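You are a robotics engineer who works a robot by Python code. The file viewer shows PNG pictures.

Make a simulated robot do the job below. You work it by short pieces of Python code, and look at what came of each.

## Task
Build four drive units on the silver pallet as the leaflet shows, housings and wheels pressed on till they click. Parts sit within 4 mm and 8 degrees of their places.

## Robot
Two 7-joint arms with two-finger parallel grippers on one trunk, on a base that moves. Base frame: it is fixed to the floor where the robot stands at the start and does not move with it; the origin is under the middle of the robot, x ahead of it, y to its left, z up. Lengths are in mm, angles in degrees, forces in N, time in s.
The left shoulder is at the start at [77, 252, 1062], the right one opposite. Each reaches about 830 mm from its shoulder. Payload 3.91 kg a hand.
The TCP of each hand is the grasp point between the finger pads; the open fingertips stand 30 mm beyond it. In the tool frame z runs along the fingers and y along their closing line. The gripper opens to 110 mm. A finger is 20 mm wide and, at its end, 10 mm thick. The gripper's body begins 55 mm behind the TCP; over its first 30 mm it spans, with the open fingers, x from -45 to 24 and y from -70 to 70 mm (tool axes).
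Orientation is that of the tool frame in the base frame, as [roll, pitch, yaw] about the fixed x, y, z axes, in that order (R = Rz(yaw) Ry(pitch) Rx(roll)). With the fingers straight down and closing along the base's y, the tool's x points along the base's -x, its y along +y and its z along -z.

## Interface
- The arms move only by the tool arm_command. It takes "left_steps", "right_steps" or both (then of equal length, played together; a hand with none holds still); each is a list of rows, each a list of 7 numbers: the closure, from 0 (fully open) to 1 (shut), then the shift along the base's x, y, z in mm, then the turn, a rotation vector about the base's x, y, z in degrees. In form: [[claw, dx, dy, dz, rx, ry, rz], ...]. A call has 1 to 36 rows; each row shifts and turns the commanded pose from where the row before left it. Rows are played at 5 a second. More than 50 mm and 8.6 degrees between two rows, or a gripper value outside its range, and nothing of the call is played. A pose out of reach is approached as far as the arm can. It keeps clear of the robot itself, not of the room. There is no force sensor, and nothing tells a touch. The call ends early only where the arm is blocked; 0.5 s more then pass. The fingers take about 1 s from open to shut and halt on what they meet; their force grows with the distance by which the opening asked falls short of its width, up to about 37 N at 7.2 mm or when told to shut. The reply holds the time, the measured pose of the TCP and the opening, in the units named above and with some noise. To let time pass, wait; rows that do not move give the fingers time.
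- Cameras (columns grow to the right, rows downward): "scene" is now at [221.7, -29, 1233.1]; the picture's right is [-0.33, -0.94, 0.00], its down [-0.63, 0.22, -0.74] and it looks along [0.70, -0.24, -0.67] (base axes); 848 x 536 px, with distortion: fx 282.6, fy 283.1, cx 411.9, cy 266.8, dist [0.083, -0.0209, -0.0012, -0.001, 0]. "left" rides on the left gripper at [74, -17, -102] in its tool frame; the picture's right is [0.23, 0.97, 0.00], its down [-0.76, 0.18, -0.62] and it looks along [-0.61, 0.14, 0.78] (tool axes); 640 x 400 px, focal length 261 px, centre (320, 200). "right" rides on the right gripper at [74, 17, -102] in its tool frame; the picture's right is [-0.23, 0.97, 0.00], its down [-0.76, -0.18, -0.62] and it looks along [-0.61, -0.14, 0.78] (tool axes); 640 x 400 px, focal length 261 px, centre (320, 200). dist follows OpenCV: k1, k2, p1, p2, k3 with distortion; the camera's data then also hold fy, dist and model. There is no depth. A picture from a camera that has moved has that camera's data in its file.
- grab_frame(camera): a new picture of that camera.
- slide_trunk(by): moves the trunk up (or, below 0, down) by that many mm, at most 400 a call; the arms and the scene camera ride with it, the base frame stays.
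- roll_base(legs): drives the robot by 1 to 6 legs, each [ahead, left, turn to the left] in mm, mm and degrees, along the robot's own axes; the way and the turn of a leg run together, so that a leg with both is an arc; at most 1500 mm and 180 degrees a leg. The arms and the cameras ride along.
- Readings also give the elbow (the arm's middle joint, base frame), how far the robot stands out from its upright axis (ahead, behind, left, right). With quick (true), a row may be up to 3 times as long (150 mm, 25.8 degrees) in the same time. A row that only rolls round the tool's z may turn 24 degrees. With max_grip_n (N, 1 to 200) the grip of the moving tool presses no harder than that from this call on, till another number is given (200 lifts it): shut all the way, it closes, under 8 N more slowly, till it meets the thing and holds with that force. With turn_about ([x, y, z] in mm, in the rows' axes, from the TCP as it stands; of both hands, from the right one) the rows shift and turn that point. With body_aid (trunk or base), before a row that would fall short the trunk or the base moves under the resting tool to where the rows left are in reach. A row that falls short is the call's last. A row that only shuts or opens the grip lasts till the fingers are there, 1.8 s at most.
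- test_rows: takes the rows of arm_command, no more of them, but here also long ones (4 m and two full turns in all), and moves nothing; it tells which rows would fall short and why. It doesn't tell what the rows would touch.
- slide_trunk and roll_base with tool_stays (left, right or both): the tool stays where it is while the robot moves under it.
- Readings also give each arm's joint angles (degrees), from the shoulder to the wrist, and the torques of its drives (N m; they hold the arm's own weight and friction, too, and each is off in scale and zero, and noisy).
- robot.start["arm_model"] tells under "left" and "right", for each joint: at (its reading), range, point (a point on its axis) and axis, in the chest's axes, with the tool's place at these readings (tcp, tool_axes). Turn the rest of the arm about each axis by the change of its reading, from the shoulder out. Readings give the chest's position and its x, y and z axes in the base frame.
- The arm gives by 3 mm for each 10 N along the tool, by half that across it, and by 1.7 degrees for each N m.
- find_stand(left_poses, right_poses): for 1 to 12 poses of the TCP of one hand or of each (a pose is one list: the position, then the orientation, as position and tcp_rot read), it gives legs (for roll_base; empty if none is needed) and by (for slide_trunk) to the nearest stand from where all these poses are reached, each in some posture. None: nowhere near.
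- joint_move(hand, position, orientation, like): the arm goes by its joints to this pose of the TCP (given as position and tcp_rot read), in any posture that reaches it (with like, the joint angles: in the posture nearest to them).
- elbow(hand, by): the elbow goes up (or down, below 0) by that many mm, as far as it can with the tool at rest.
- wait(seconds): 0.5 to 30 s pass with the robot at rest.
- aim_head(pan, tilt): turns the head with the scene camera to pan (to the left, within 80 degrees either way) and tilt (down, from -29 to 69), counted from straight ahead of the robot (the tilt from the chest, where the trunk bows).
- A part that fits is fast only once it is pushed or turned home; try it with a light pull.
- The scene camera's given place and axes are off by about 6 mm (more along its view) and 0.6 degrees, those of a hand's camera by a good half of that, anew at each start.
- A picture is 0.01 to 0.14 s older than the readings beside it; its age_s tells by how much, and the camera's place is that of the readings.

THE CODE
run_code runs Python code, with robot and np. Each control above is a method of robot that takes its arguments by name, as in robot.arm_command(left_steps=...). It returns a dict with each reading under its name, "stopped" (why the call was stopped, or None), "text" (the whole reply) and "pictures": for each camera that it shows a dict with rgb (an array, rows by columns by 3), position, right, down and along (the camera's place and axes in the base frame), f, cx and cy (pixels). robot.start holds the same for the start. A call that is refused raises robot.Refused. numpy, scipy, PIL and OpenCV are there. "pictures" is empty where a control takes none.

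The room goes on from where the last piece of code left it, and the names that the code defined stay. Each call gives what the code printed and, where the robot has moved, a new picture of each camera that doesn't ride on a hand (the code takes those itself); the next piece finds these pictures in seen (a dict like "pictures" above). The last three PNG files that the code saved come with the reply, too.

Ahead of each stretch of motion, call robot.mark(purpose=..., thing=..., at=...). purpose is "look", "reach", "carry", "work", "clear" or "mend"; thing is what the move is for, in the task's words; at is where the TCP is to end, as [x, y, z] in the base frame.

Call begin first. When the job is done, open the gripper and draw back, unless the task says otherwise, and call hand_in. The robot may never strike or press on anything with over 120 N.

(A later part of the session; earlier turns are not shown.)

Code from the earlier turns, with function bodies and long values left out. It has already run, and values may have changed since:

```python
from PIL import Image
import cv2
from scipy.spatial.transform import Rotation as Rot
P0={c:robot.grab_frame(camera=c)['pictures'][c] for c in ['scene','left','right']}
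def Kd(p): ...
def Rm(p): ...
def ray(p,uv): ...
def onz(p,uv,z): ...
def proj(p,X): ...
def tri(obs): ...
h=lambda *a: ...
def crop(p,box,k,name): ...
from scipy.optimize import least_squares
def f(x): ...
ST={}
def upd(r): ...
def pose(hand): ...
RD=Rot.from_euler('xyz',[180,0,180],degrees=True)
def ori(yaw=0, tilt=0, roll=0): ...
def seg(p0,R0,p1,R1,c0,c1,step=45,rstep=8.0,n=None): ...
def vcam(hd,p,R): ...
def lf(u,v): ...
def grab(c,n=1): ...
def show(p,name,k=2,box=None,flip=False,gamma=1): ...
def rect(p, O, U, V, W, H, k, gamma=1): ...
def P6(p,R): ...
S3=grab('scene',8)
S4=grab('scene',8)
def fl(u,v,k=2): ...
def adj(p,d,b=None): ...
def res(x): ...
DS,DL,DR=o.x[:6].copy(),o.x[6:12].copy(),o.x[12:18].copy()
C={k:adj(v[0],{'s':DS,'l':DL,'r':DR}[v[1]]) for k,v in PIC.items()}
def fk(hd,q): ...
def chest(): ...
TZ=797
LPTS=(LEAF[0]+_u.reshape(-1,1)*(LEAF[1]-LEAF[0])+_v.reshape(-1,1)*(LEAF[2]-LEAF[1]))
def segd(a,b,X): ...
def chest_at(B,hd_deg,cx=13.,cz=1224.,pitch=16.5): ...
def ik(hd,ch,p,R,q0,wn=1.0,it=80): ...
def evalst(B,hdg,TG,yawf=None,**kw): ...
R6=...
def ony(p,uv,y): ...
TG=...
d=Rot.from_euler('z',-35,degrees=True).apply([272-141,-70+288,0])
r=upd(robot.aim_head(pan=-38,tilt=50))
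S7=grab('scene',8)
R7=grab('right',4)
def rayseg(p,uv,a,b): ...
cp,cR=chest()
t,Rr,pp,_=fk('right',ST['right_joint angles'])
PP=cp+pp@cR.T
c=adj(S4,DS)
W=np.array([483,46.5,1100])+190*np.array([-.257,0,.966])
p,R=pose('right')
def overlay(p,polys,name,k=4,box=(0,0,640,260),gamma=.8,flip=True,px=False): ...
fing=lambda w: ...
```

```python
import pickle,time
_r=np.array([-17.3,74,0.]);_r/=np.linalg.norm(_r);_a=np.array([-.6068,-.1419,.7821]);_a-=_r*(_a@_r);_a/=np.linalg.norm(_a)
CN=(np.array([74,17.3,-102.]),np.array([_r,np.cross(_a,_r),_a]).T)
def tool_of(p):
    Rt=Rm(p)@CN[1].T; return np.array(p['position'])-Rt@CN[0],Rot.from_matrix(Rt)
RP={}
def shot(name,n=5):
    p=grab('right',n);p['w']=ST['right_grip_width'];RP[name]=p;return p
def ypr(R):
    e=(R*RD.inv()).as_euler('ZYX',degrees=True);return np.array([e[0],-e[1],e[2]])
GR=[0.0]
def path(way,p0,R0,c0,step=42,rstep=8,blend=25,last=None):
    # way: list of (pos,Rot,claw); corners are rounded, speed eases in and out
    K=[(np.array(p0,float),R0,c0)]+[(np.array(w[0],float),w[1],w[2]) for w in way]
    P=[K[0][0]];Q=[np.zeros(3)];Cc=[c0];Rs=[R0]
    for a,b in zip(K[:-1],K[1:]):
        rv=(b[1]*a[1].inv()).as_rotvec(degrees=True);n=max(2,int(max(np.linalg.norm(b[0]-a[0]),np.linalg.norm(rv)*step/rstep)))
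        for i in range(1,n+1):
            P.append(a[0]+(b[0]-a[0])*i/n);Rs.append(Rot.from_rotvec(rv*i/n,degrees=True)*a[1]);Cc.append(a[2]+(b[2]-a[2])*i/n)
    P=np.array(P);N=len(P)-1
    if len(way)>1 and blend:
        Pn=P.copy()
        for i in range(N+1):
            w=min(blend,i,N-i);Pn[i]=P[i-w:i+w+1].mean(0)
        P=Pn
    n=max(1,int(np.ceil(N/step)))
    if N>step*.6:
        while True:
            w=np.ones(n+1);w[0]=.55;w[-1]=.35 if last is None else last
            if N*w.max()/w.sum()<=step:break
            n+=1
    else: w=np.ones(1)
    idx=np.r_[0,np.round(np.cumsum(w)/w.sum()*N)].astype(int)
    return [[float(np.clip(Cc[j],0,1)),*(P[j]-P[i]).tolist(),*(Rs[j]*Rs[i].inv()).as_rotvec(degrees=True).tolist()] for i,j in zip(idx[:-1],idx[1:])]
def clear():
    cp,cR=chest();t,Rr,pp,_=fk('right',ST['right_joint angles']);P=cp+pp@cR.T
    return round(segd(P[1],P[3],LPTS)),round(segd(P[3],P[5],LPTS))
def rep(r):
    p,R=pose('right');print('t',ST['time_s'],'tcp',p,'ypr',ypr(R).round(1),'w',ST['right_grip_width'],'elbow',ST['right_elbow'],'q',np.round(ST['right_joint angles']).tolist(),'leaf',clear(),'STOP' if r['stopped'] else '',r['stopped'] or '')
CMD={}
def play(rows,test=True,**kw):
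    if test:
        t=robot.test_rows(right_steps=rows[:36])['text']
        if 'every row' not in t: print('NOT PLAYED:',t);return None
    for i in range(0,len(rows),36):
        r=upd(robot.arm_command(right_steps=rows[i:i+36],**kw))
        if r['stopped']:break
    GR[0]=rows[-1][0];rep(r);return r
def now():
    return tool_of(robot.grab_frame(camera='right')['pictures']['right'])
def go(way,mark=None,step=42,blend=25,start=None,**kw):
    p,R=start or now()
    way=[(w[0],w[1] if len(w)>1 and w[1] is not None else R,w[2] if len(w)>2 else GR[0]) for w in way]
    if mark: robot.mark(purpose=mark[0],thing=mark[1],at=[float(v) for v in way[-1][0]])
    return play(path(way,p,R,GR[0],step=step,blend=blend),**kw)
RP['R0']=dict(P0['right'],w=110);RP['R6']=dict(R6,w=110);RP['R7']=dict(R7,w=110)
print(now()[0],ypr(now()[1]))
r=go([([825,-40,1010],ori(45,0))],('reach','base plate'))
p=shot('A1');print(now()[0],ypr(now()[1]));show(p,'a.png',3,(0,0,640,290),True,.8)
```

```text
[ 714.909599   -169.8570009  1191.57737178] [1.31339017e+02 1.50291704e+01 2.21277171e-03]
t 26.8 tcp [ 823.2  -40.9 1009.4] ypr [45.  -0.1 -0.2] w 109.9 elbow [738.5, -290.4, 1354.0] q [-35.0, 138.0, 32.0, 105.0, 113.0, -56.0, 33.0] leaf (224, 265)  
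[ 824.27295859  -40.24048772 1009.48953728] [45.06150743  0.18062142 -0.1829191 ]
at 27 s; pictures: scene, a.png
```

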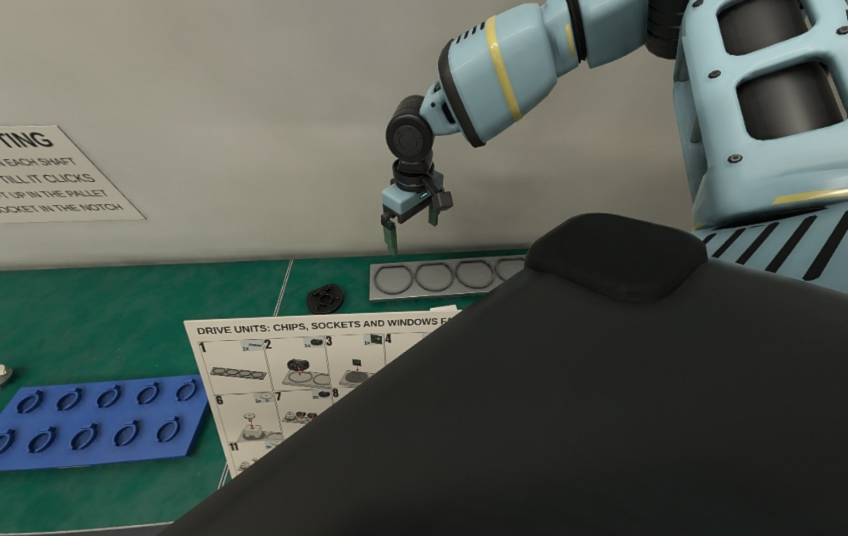

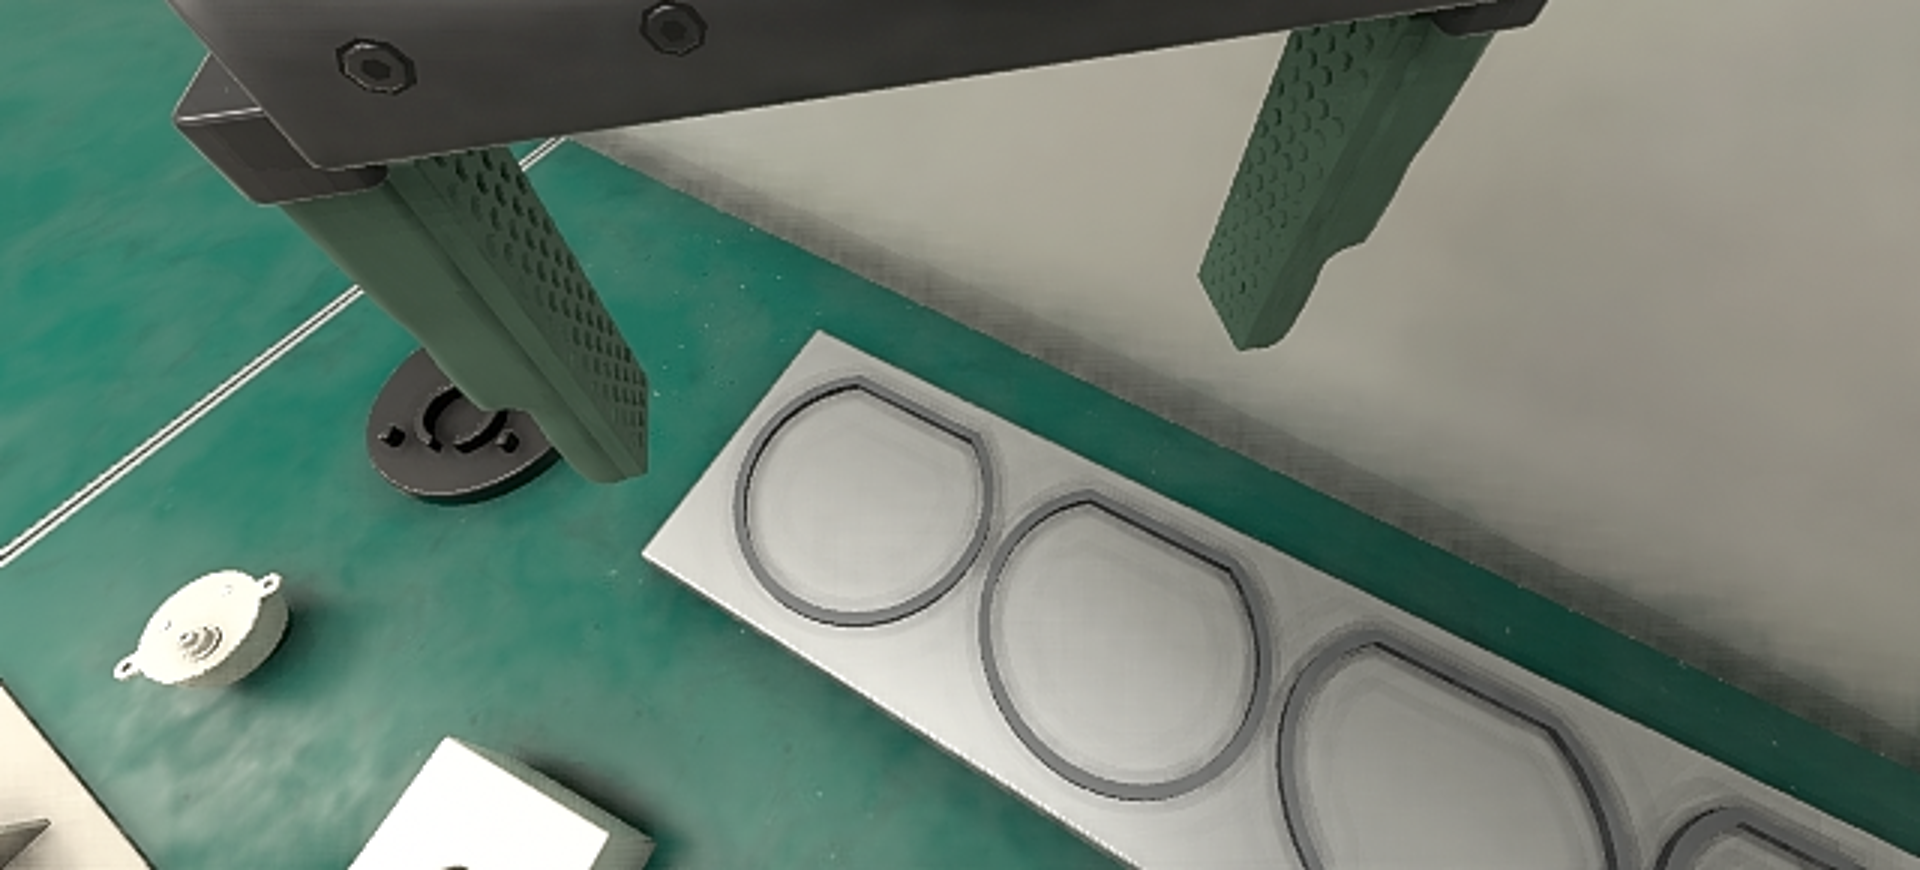

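```python
print('sign',tri([(adj(S7,DS),h(291,437)),(adj(S4,DS),h(693,467)),(adj(S3,DS),h(164,287)),(adj(R7,DR),fl(1061,285))]))
print('far edge',onz(adj(RP['A1'],DR),np.array([640-600/3,290-150/3]),TZ).round(),onz(adj(RP['A1'],DR),np.array([640-1900/3,290-792/3]),TZ).round())
Image.fromarray(rect(C['S3'],[990,-400,807],[0,-1,0],[-1,0,0],240,220,5,.55)).save('a.png')
Image.fromarray(rect(adj(R6,DR),[990,-400,807],[0,-1,0],[-1,0,0],240,220,5,.55)).save('b.png')
print(ST['chest position'],chest()[0]+chest()[1]@[20,-252,0])
```

```text
sign (array([940.6, 585.6, 939.2]), [[-1.1, -0.7], [0.5, 0.8], [0.1, -0.1], [0.4, 0.4]])
far edge [939. 272. 797.] [ 951. -339.  797.]
[275.1, -55.2, 1226.5] [ 439.3244 -247.3096 1220.8336]
at 27 s; pictures: a.png, b.png
```

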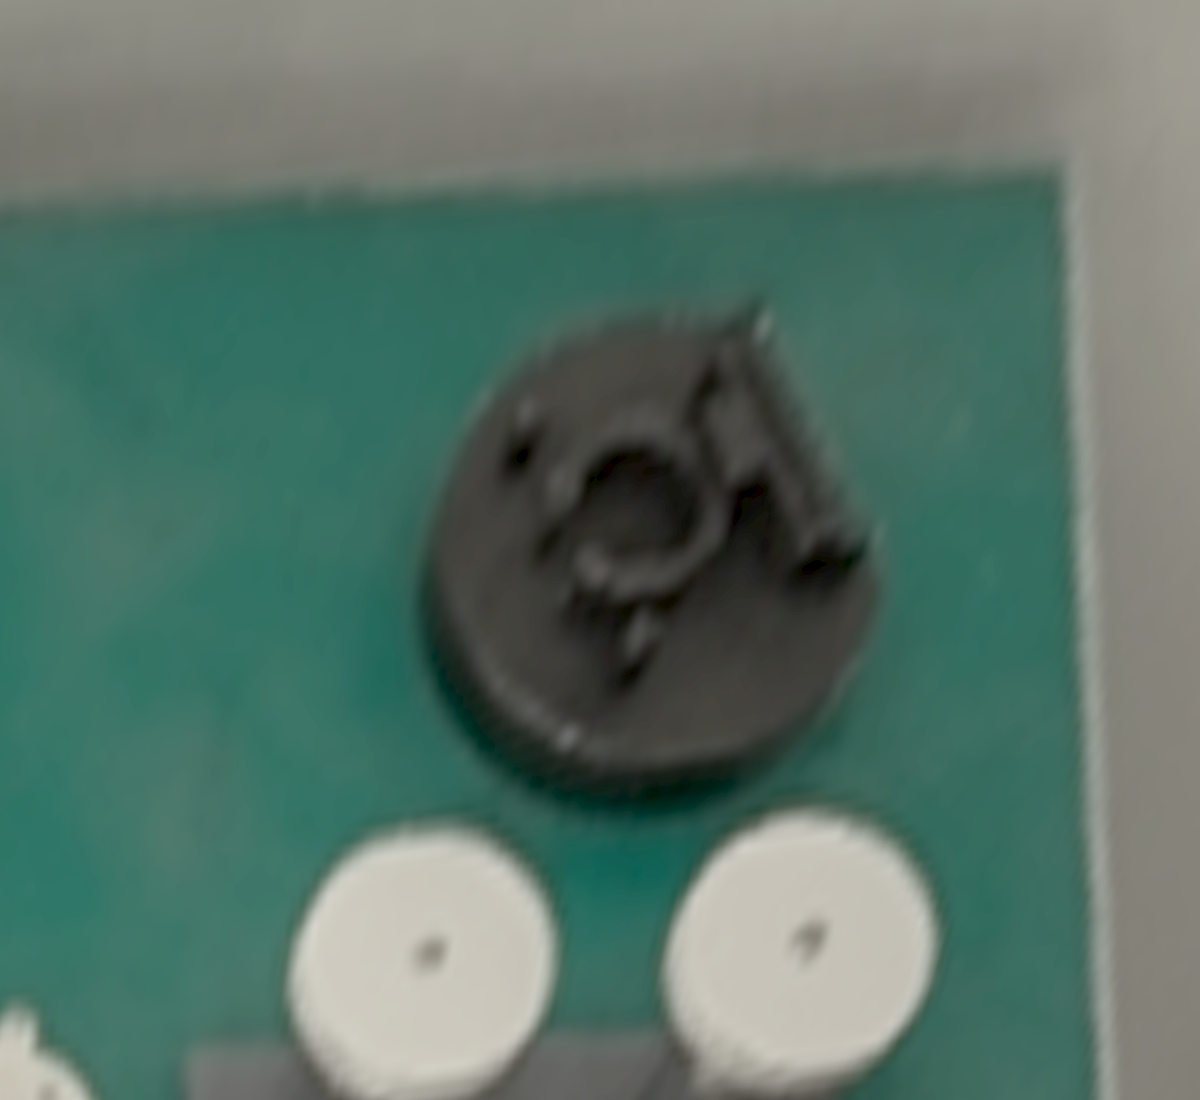

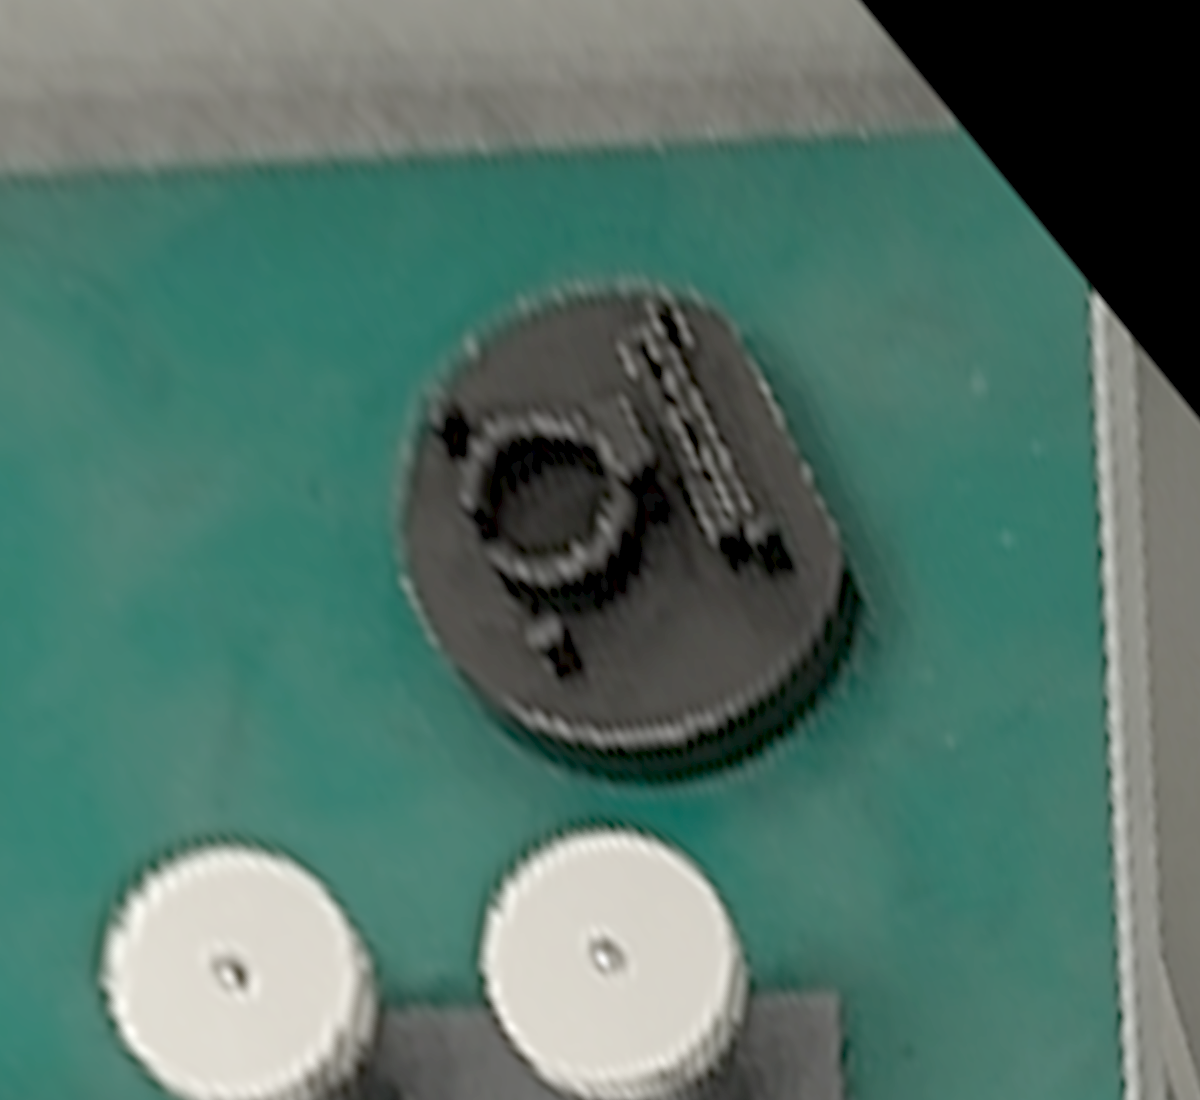

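```python
r=go([([842,-275,960],ori(5,0))],('reach','base plate'))
p=shot('A2');print(now()[0],ypr(now()[1]));show(p,'a.png',3,(0,0,640,290),True,.8)
r=go([([868,-512,915],ori(-30,0))],('reach','base plate'))
p=shot('A3');print(now()[0],ypr(now()[1]));show(p,'b.png',3,(0,0,640,290),True,.6)
```

```text
t 28.7 tcp [ 843.2 -276.3  959. ] ypr [ 5.  -0.3  0. ] w 109.9 elbow [663.7, -488.0, 1281.3] q [9.0, 104.0, -16.0, 112.0, 95.0, -64.0, 51.0] leaf (230, 282)  
[ 844.68876069 -274.35289143  959.75466421] [ 5.04751293 -0.24093783  0.11680766]
t 30.6 tcp [ 864.6 -514.2  914.9] ypr [-30.2  -0.1   0.3] w 109.9 elbow [630.2, -510.2, 1306.9] q [28.0, 110.0, -62.0, 85.0, 123.0, -46.0, 35.0] leaf (231, 400)  
[ 865.21012951 -512.47248411  913.38691378] [-3.01524253e+01 -5.26725076e-03  3.58620134e-01]
at 31 s; pictures: scene, a.png, b.png
```

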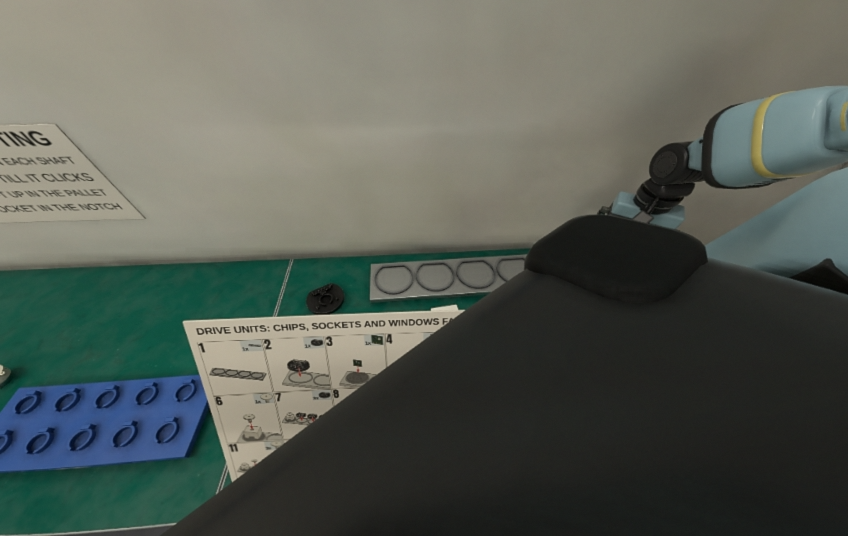

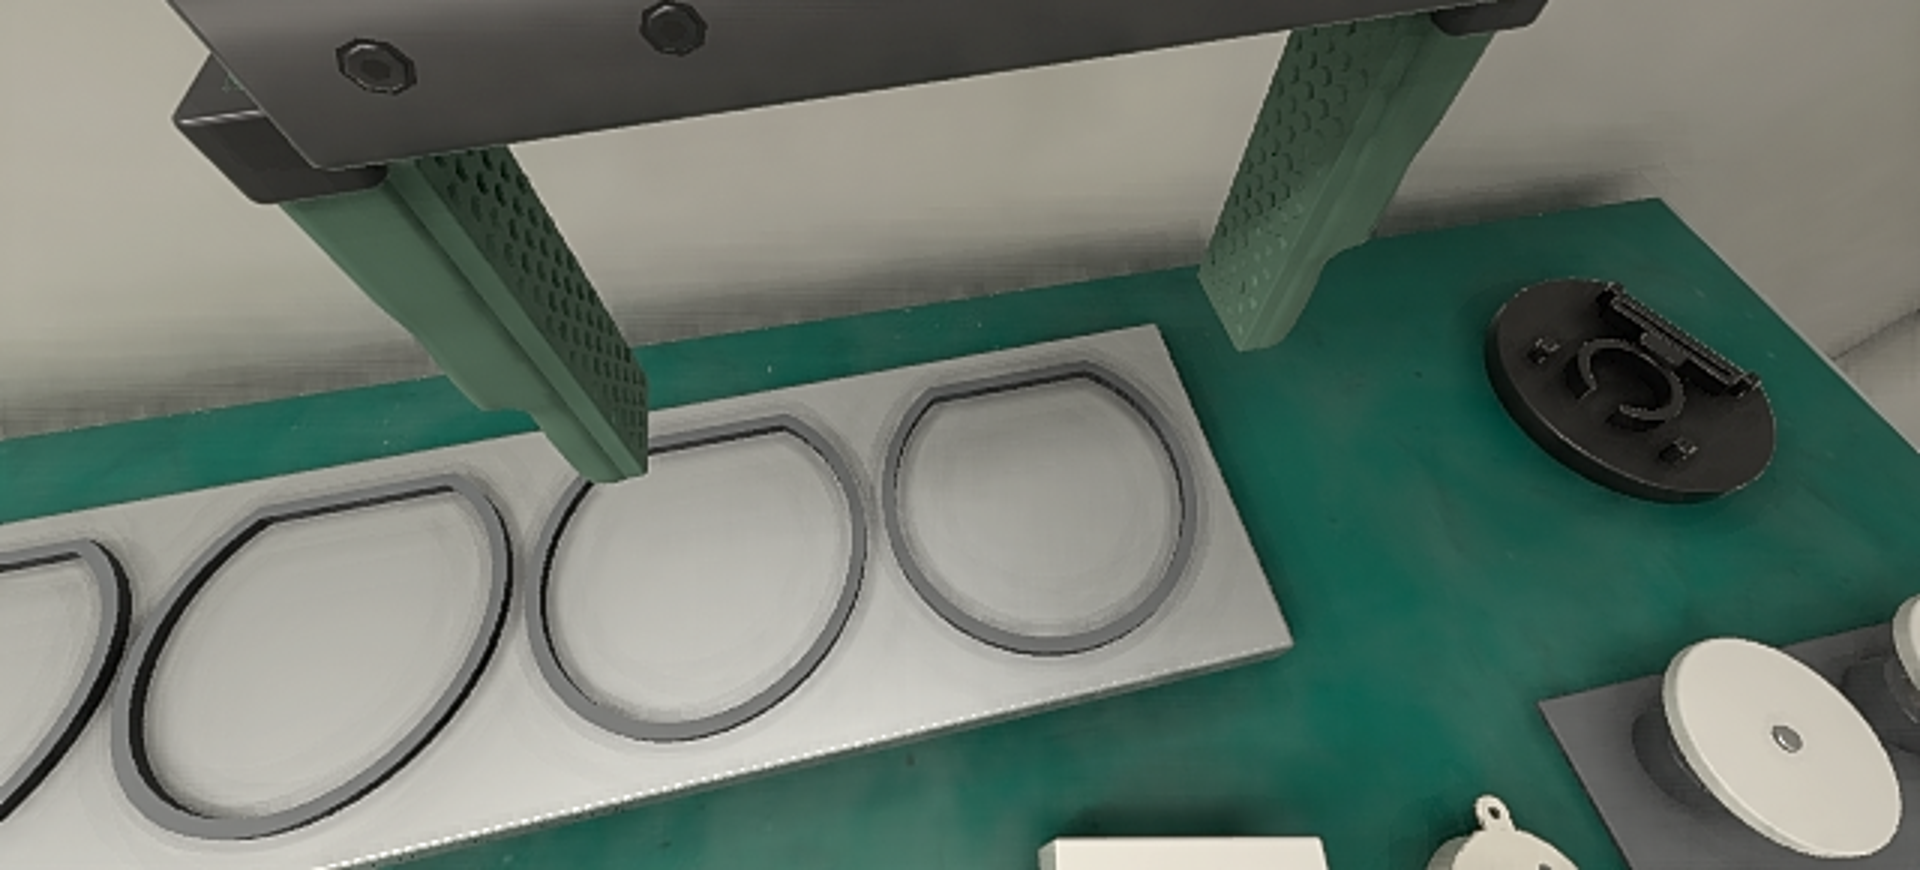

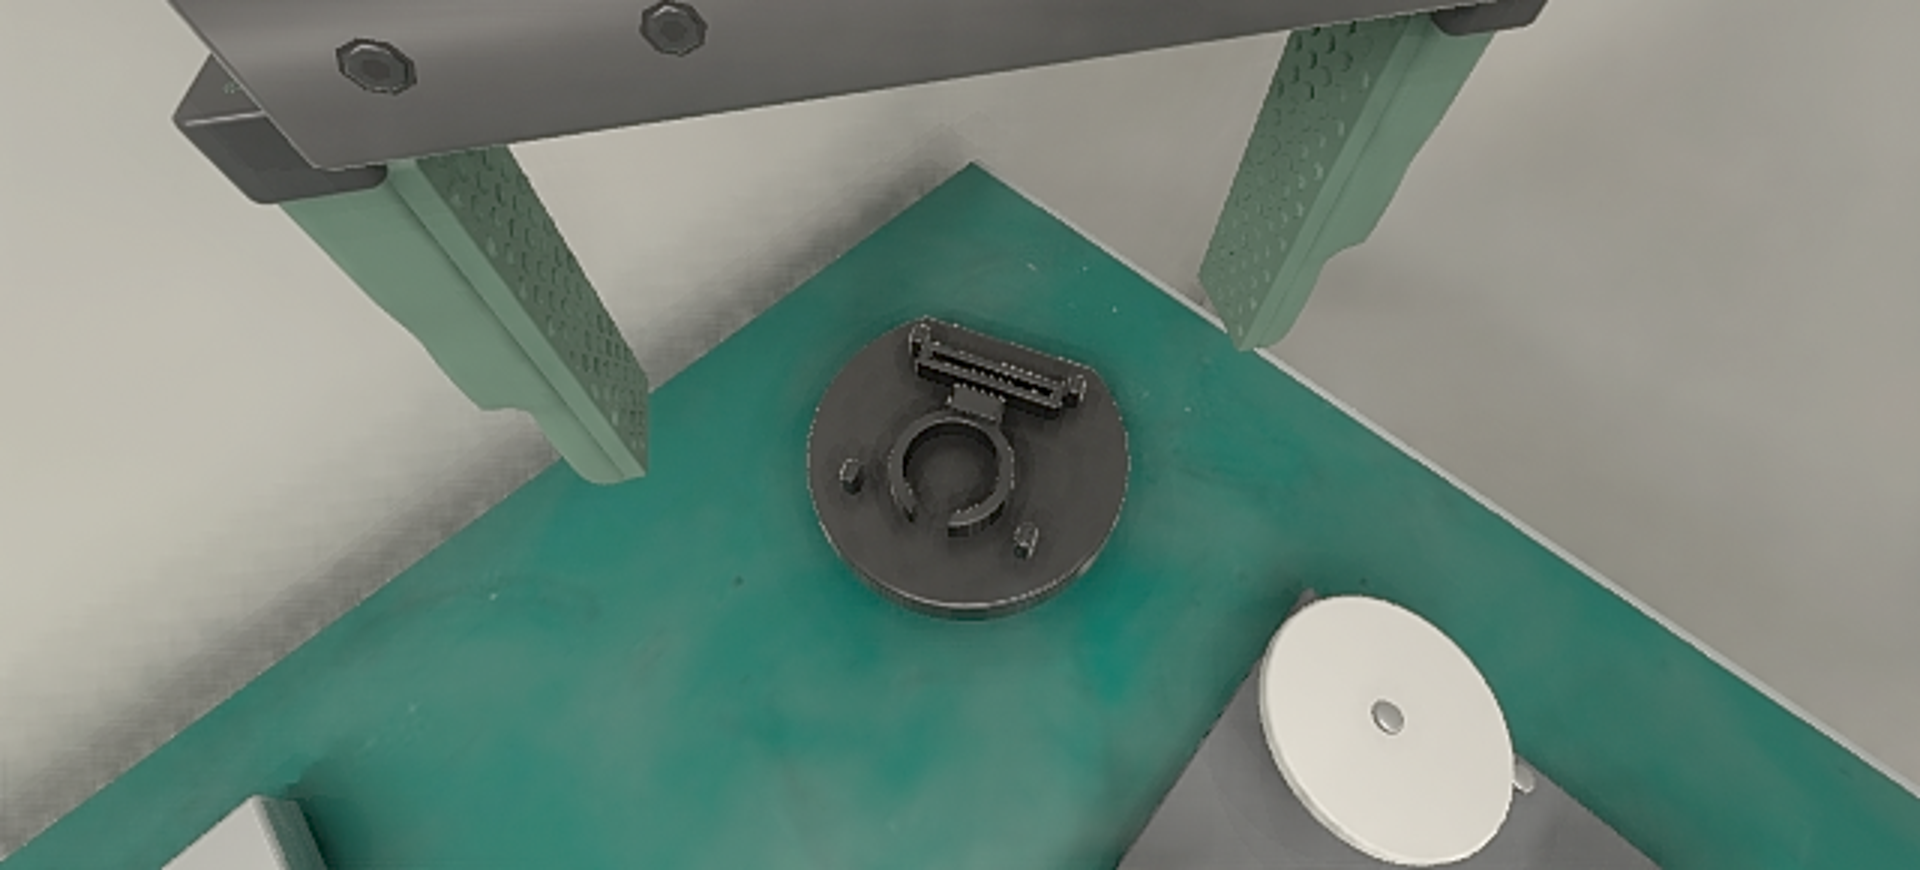

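```python
a=[robot.grab_frame(camera='right') for i in range(3)]
print(a[0].keys())
for x in a: print(tool_of(x['pictures']['right'])[0].round(2),x['pictures']['right']['age_s'])
print(np.abs(a[0]['pictures']['right']['rgb'].astype(float)-a[1]['pictures']['right']['rgb']).mean())
for i in range(4):
    r=upd(robot.wait(seconds=.5));q=robot.grab_frame(camera='right')['pictures']['right'];n_=tool_of(q)
    sh=cv2.phaseCorrelate(RP['A3']['rgb'][60:190,230:400,1].astype(np.float32),q['rgb'][60:190,230:400,1].astype(np.float32))[0]
    print(r['time_s'],r['right_position'],r['right_tcp_rot'],n_[0].round(2),ypr(n_[1]).round(2),np.round(sh,2),r['chest position'],r['right_joint angles'])
```

```text
dict_keys(['stopped', 'text', 'taken', 'pictures'])
[ 865.21 -512.47  913.39] 0.113
[ 865.21 -512.47  913.39] 0.113
[ 865.21 -512.47  913.39] 0.113
2.1647356770833333
31.1 [864.8, -514.5, 914.9] [179.8, 0.0, 149.8] [ 865.41 -512.77  913.49] [-30.07   0.06   0.28] [ 0.55 -0.19] [276.5, -55.3, 1223.1] [27.7, 109.5, -61.5, 84.8, 123.0, -46.2, 34.8]
31.6 [864.7, -514.4, 914.8] [179.8, -0.1, 149.8] [ 865.28 -512.55  913.26] [-30.06   0.04   0.27] [0.32 0.19] [276.5, -55.3, 1223.1] [27.7, 109.5, -61.5, 84.8, 123.0, -46.2, 34.8]
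32.1 [864.7, -514.3, 914.7] [179.8, -0.1, 149.8] [ 865.28 -512.54  913.26] [-30.06   0.04   0.28] [0.26 0.19] [276.5, -55.3, 1223.1] [27.7, 109.5, -61.5, 84.8, 123.0, -46.2, 34.8]
32.6 [864.7, -514.3, 914.8] [179.8, -0.1, 149.8] [ 865.38 -512.54  913.36] [-3.006e+01  3.000e-02  2.800e-01] [0.3  0.18] [276.5, -55.3, 1223.1] [27.7, 109.5, -61.5, 84.8, 123.0, -46.2, 34.8]
at 33 s; pictures: scene
```

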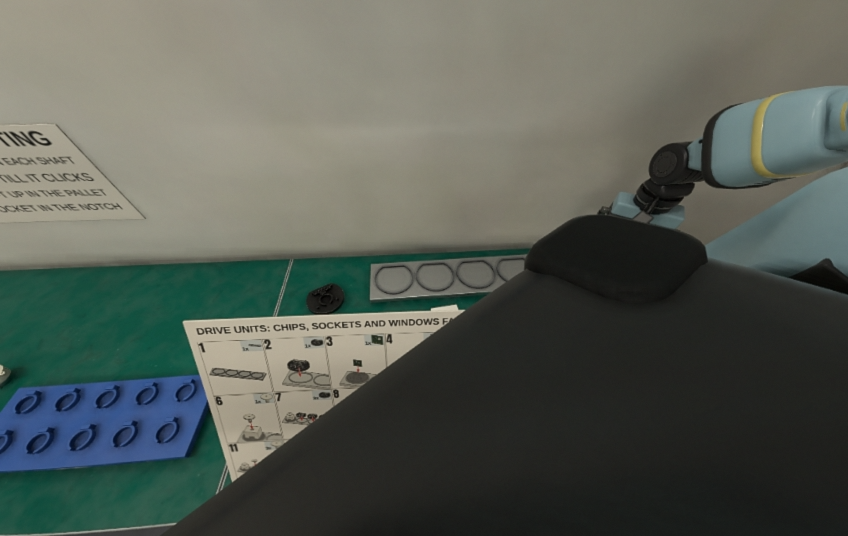

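```python
RP['A3']=shot('A3',8)
for k,v in dict(R0=([280.3,-408.7,1084.9],[179.9,0,-180]),R6=([440.1,-640.9,1190.7],[180,15,-84.8]),R7=([715.5,-172,1190.5],[-179.9,15.1,-48.6])).items(): RP[k]['tcp']=(np.array(v[0]),Rot.from_euler('xyz',v[1],degrees=True))
RP['A1']['tcp']=(np.array([823.2,-40.9,1009.4]),ori(45,-.1,-.2));RP['A2']['tcp']=(np.array([843.2,-276.3,959.]),ori(5,-.3,0));RP['A3']['tcp']=pose('right')
for k,p in RP.items():
    t,R=tool_of(p);print(k,(t-p['tcp'][0]).round(1),R.inv().apply(t-p['tcp'][0]).round(1),(R*p['tcp'][1].inv()).as_rotvec(degrees=True).round(2))
def zoom(p,box,k,gamma=.7):
    a=(255*(p['rgb']/255.)**gamma).astype(np.uint8)[box[1]:box[3],box[0]:box[2]]
    return cv2.resize(a,None,fx=k,fy=k,interpolation=cv2.INTER_CUBIC)
Image.fromarray(np.hstack([zoom(RP['A3'],(410,120,470,180),14),zoom(RP['A2'],(195,160,255,220),14)])).save('a.png')
show(RP['A3'],'b.png',11,(255,75,380,192),True,.5)
```

```text
R0 [ 1.1  2.2 -0.7] [-1.1  2.2  0.7] [-0.01  0.02  0.02]
R6 [0.1 1.8 0.7] [-1.9 -0.3 -0.2] [ 0.11 -0.    0.08]
R7 [-0.6  2.1  1.1] [-2.2 -1.  -0.5] [-0.12  0.03 -0.03]
A1 [1.1 0.7 0.1] [-1.2 -0.3 -0.1] [ 0.21 -0.19  0.06]
A2 [1.5 1.9 0.8] [-1.7  1.8 -0.8] [ 0.12 -0.05  0.05]
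A3 [ 0.7  1.8 -1.4] [0.3 1.9 1.4] [ 0.   -0.16  0.14]
at 33 s; pictures: a.png, b.png
```

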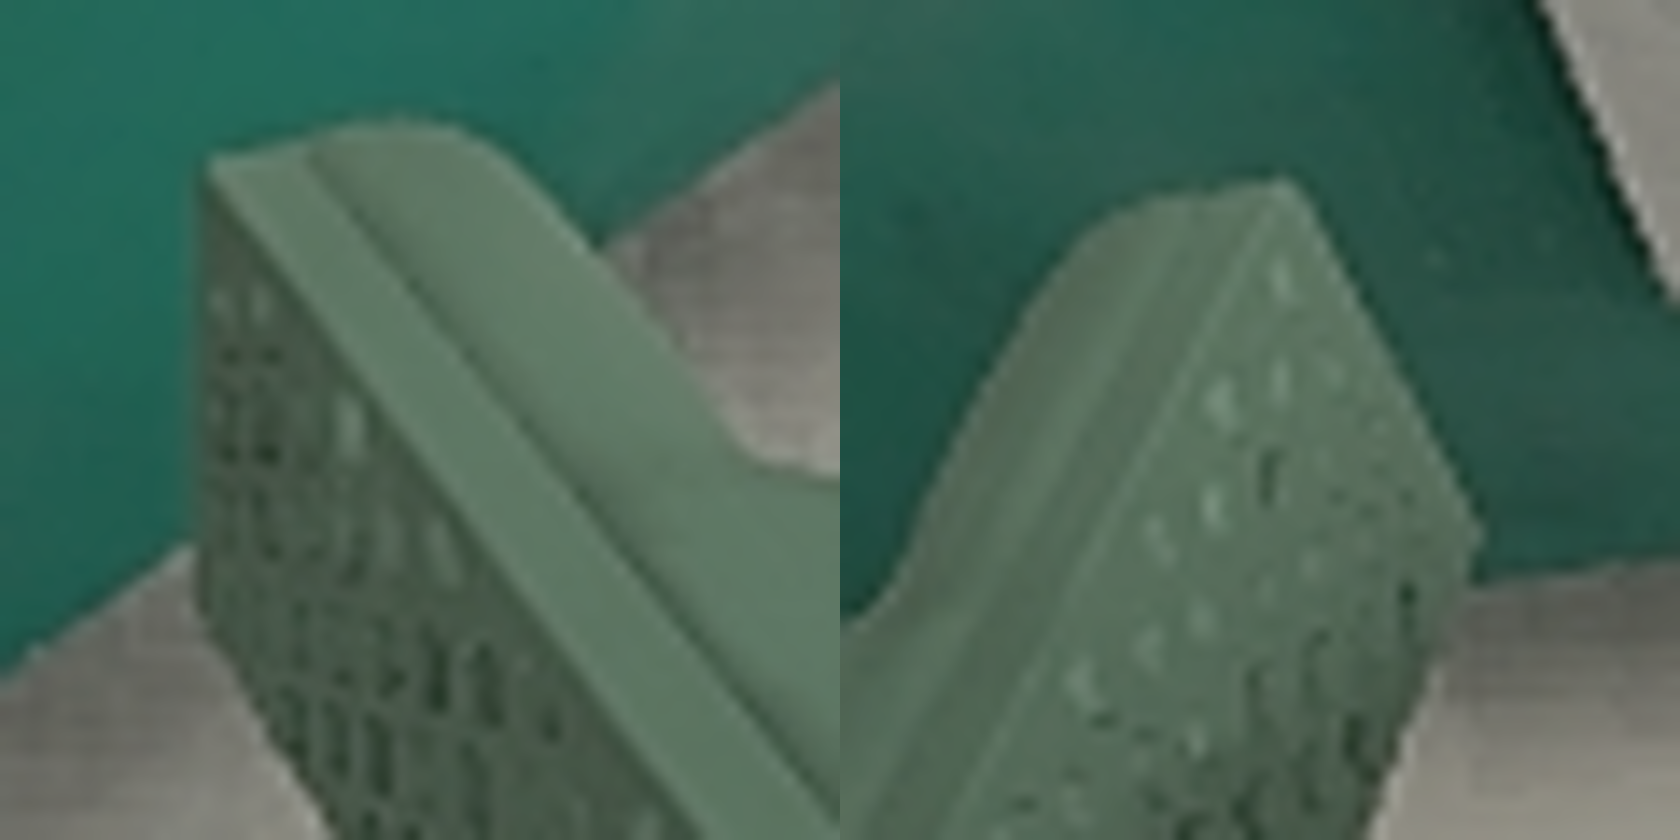

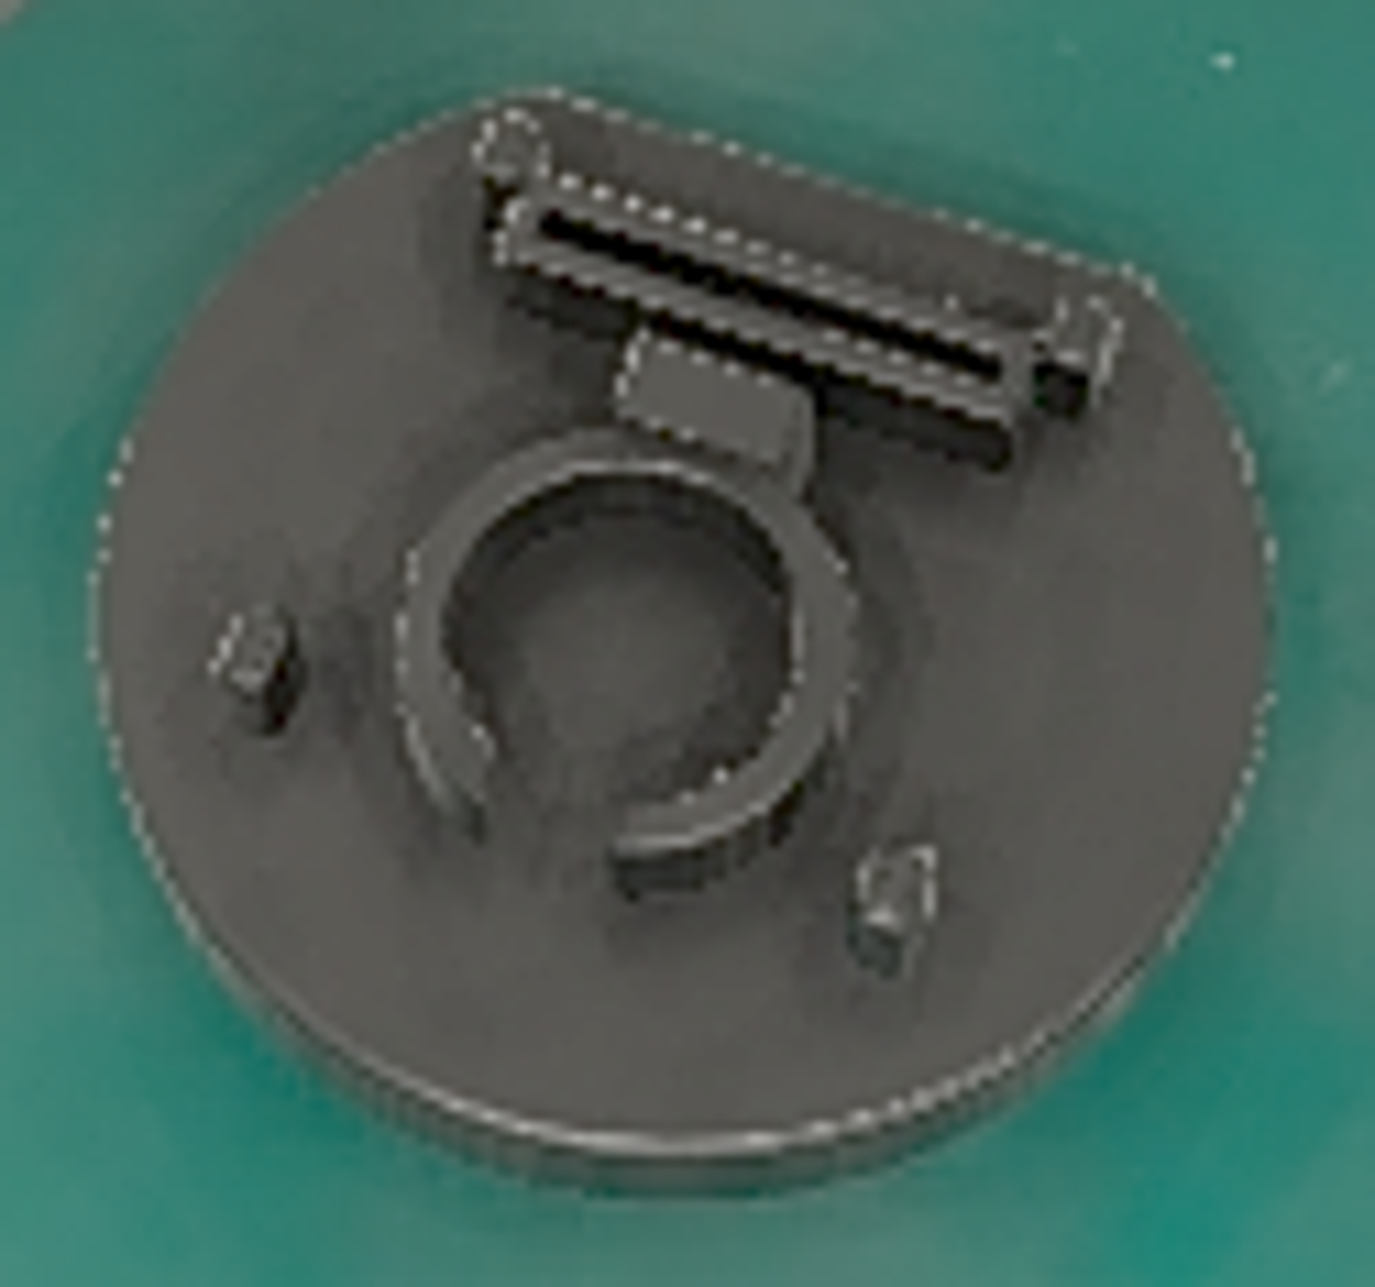

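```python
from scipy.ndimage import map_coordinates,gaussian_filter1d
def pj(c,X):
    Xc=(X-c[0])@c[1]; return np.c_[260.9*Xc[:,0]/Xc[:,2]+320,260.9*Xc[:,1]/Xc[:,2]+200]+PP0
PP0=np.array([0.,0.])
MT=np.zeros(6)
def mount(m): return CN[0]+m[:3],Rot.from_rotvec(m[3:6],degrees=True).as_matrix()@CN[1]
def camof(p,m=None,src='cam',d=None):
    t,R=tool_of(p) if src=='cam' else p['tcp']
    if d is not None: t=t+d[:3];R=Rot.from_rotvec(d[3:6],degrees=True)*R
    a,B=mount(MT if m is None else m);M=R.as_matrix();return t+M@a,M@B
def asdict(p,c): return dict(p,position=c[0],right=c[1][:,0],down=c[1][:,1],along=c[1][:,2],cx=320+PP0[0],cy=200+PP0[1])
def gmask(w):
    c=mount(MT);M=np.zeros((400,640),np.uint8)
    cv2.fillPoly(M,[np.array([[0,290],[130,288],[205,279],[535,233],[560,221],[590,250],[640,260],[640,400],[0,400]])],1)
    for s in(1,-1):
        for z0,z1,th,hw in[(5,30.5,10.5,10.3),(-55,10,17,12.5)]:
            X=np.array([[x,s*(w/2+y),z] for x in(-hw,hw) for y in(-.3,th) for z in(z0,z1)])
            cv2.fillConvexPoly(M,cv2.convexHull(np.round(pj(c,X)).astype(np.int32)),1)
    return cv2.dilate(M,np.ones((5,5),np.uint8))
def chan(p,ch):
    k='_'+ch
    if k not in p:
        a=p['rgb'].astype(np.float32)
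        p[k]={'y':lambda:a.mean(2),'r':lambda:a[...,0],'g':lambda:a[...,1],'c':lambda:a[...,1]-a[...,0]}[ch]()
    return p[k]
def edges(p,c,E,rng,mask=None,minG=2.):
    # E: dict X (N,3), T tangent, O outward direction, pol (+1 brighter outward, -1 darker, 0 any), ch
    uv=pj(c,E['X']);t=pj(c,E['X']+E['T']*.1)-uv;t/=np.linalg.norm(t,axis=1)[:,None]+1e-12;n=np.c_[-t[:,1],t[:,0]]
    o=pj(c,E['X']+E['O']*.1)-uv;n*=np.where((n*o).sum(1)<0,-1,1)[:,None]
    ss=np.arange(-rng-2,rng+2.01,.25);img=chan(p,E.get('ch','y'))
    pr=0
    for a in(-1,0,1):
        Q=uv[:,None]+n[:,None]*ss[None,:,None]+a*t[:,None];pr=pr+map_coordinates(img,[Q[...,1],Q[...,0]],order=1,mode='nearest')/3
    g=gaussian_filter1d(pr,2.0,axis=1,order=1)*4;g=g*E['pol'] if E.get('pol',0) else np.abs(g)
    pk=np.zeros_like(g,bool);pk[:,1:-1]=(g[:,1:-1]>=g[:,:-2])&(g[:,1:-1]>g[:,2:]);pk&=(np.abs(ss)<=rng)[None]
    sc=np.where(pk,g*np.exp(-.5*(ss/rng)**2)[None],-1);j=np.clip(sc.argmax(1),1,len(ss)-2);I=np.arange(len(j))
    den=g[I,j-1]-2*g[I,j]+g[I,j+1];off=ss[j]+.25*.5*(g[I,j-1]-g[I,j+1])/np.where(np.abs(den)<1e-9,-1,den)
    ok=(sc.max(1)>0)&(g[I,j]>minG)&(uv[:,0]>3)&(uv[:,0]<636)&(uv[:,1]>2)&(uv[:,1]<396)&(((E['X']-c[0])@c[1])[:,2]>10)
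    if 'vis' in E: ok&=E['vis']
    if mask is not None:
        ii=np.clip(np.round(uv).astype(int),0,[639,399]);ok&=mask[ii[:,1],ii[:,0]]==0
    return uv+n*off[:,None],n,ok
def efit(model,x0,views,prior=None,rngs=(5,3,1.5,1.5),extra=None,minG=2.,masks=None,verbose=True):
    # model(x,i)->(camera,list of edges) for view i
    x=np.array(x0,float);x0=x.copy();masks=masks or [gmask(p['w']) for p in views]
    for rng in rngs:
        ob=[]
        for i,p in enumerate(views):
            c,Es=model(x,i);ob.append([edges(p,c,E,rng,masks[i],minG) for E in Es])
        def rs(x):
            o=[]
            for i in range(len(views)):
                c,Es=model(x,i)
                for E,(q,n,ok) in zip(Es,ob[i]):
                    if ok.any():o.append(((pj(c,E['X'][ok])-q[ok])*n[ok]).sum(1)*E.get('wt',1))
            return np.concatenate(o)
        def full(x):
            r=rs(x)/.35;r=np.sign(r)*np.sqrt(np.log1p(r*r))*.6
            return np.r_[r,[] if prior is None else (x-x0)/prior,[] if extra is None else extra(x)]
        s_=least_squares(full,x,x_scale='jac',max_nfev=25,diff_step=None);x=s_.x
    r=rs(x);efit.sd=np.sqrt(np.diag(np.linalg.pinv(s_.jac.T@s_.jac)));efit.ob=ob;efit.med=np.median(np.abs(r))
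    if verbose:print('n',[sum(int(o[2].sum()) for o in v) for v in ob],'med %.2f'%efit.med,'in %.2f'%np.mean(np.abs(r)<.6))
    return x
def frame(x,y,z,yaw,a=0,b=0): return np.array([x,y,z],float),Rot.from_euler('ZYX',[yaw,a,b],degrees=True).as_matrix()
def E_line(F,a,b,out,n,**k):
    a=np.array(a,float);b=np.array(b,float);X=a+(b-a)*((np.arange(n)+1)/(n+1))[:,None]
    return dict(X=F[0]+X@F[1].T,T=np.tile(F[1]@(b-a)/np.linalg.norm(b-a),(n,1)),O=np.tile(F[1]@np.array(out,float),(n,1)),**k)
def E_arc(F,cx,cy,z,r,a0,a1,n,sgn=1,**k):
    a=np.radians(a0+(a1-a0)*(np.arange(n)+.5)/n);u=np.c_[np.cos(a),np.sin(a),0*a]
    return dict(X=F[0]+(np.array([cx,cy,z])+r*u)@F[1].T,T=np.c_[-np.sin(a),np.cos(a),0*a]@F[1].T,O=sgn*u@F[1].T,**k)
def facing(E,c):
    d=c[0]-E['X'];return (d*E['O']).sum(1)/np.linalg.norm(d,axis=1)
def hid(E,c,th=0.): E['vis']=facing(E,c)<th;return E
def seen_(E,c,th=0.): E['vis']=facing(E,c)>th;return E
def m_pallet(g,c):
    x,y,z,yaw,L,W,pitch,u0,Ro,Ri,fo,fi,hr=g;F=frame(x,y,z,yaw);Es=[]
    for a,b,o,n in[((W/2,-L/2,0),(W/2,L/2,0),(1,0,0),60),((-W/2,-L/2,0),(-W/2,L/2,0),(-1,0,0),60),((-W/2,L/2,0),(W/2,L/2,0),(0,1,0),25),((-W/2,-L/2,0),(W/2,-L/2,0),(0,-1,0),25)]:
        Es.append(hid(E_line(F,a,b,o,n,pol=-1,ch='r'),c))
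    for i in range(4):
        v=(1.5-i)*pitch
        Es+=[hid(E_arc(F,u0,v,hr,Ro,38,322,40,pol=1),c),hid(E_arc(F,u0,v,hr,Ri,38,322,40,-1,pol=1),c),hid(E_line(F,(u0+fo,v-22,hr),(u0+fo,v+22,hr),(1,0,0),8,pol=1),c)]
        Es+=[seen_(E_arc(F,u0,v,0,Ri,38,322,40,-1,pol=1),c,.3),seen_(E_arc(F,u0,v,0,Ro,38,322,40,pol=1),c,.3),seen_(E_line(F,(u0+fi,v-22,0),(u0+fi,v+22,0),(-1,0,0),8,pol=1),c,.3)]
    return Es
FC=np.array([[424.0,130.9],[423.6,163.1],[226.6,172.2],[240.6,197.7]])
def fres(m,a,zt=30): return (pj(mount(m),np.array([[a,54.95,zt],[-a,54.95,zt],[a,-54.95,zt],[-a,-54.95,zt]]))-FC).ravel()
o=least_squares(lambda x:np.r_[fres(x[:6],x[6])/.3,x[:3]/2.5,x[3:6]/.25],[0,0,0,0,0,0,10]);print(o.x.round(2),(o.fun[:8]*.3).round(2))
MT=o.x[:6].copy()
def drawE(p,c,Es,name,k=3,box=(0,0,640,290),gamma=.8,ob=None):
    a=zoom(p,box,k,gamma).copy()
    for j,E in enumerate(Es):
        uv=(pj(c,E['X'])-box[:2]+.5)*k-.5;vis=E.get('vis',np.ones(len(uv),bool))
        for i,q in enumerate(uv):
            if vis[i] and np.abs(q).max()<5000: cv2.circle(a,tuple(np.round(q*16).astype(int).tolist()),24,(255,0,0) if ob is None or ob[j][2][i] else (0,120,255),-1,cv2.LINE_AA,4)
    a=np.ascontiguousarray(a[::-1,::-1])
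    if name: Image.fromarray(a).save(name)
    return a
G0=[859,-147,811,2.2,442,116,106,0,50.5,46.5,43.5,39.5,3]
for k,n in[('A1','a.png'),('A2','b.png')]:
    c=camof(RP[k]);drawE(RP[k],c,m_pallet(G0,c),n)
```

```text
[ 1.97 -1.47  4.88  0.11  0.09 -0.02  9.67] [ 0.02  0.09 -0.07 -0.16  0.08 -0.16 -0.05  0.2 ]
at 33 s; pictures: a.png, b.png
```

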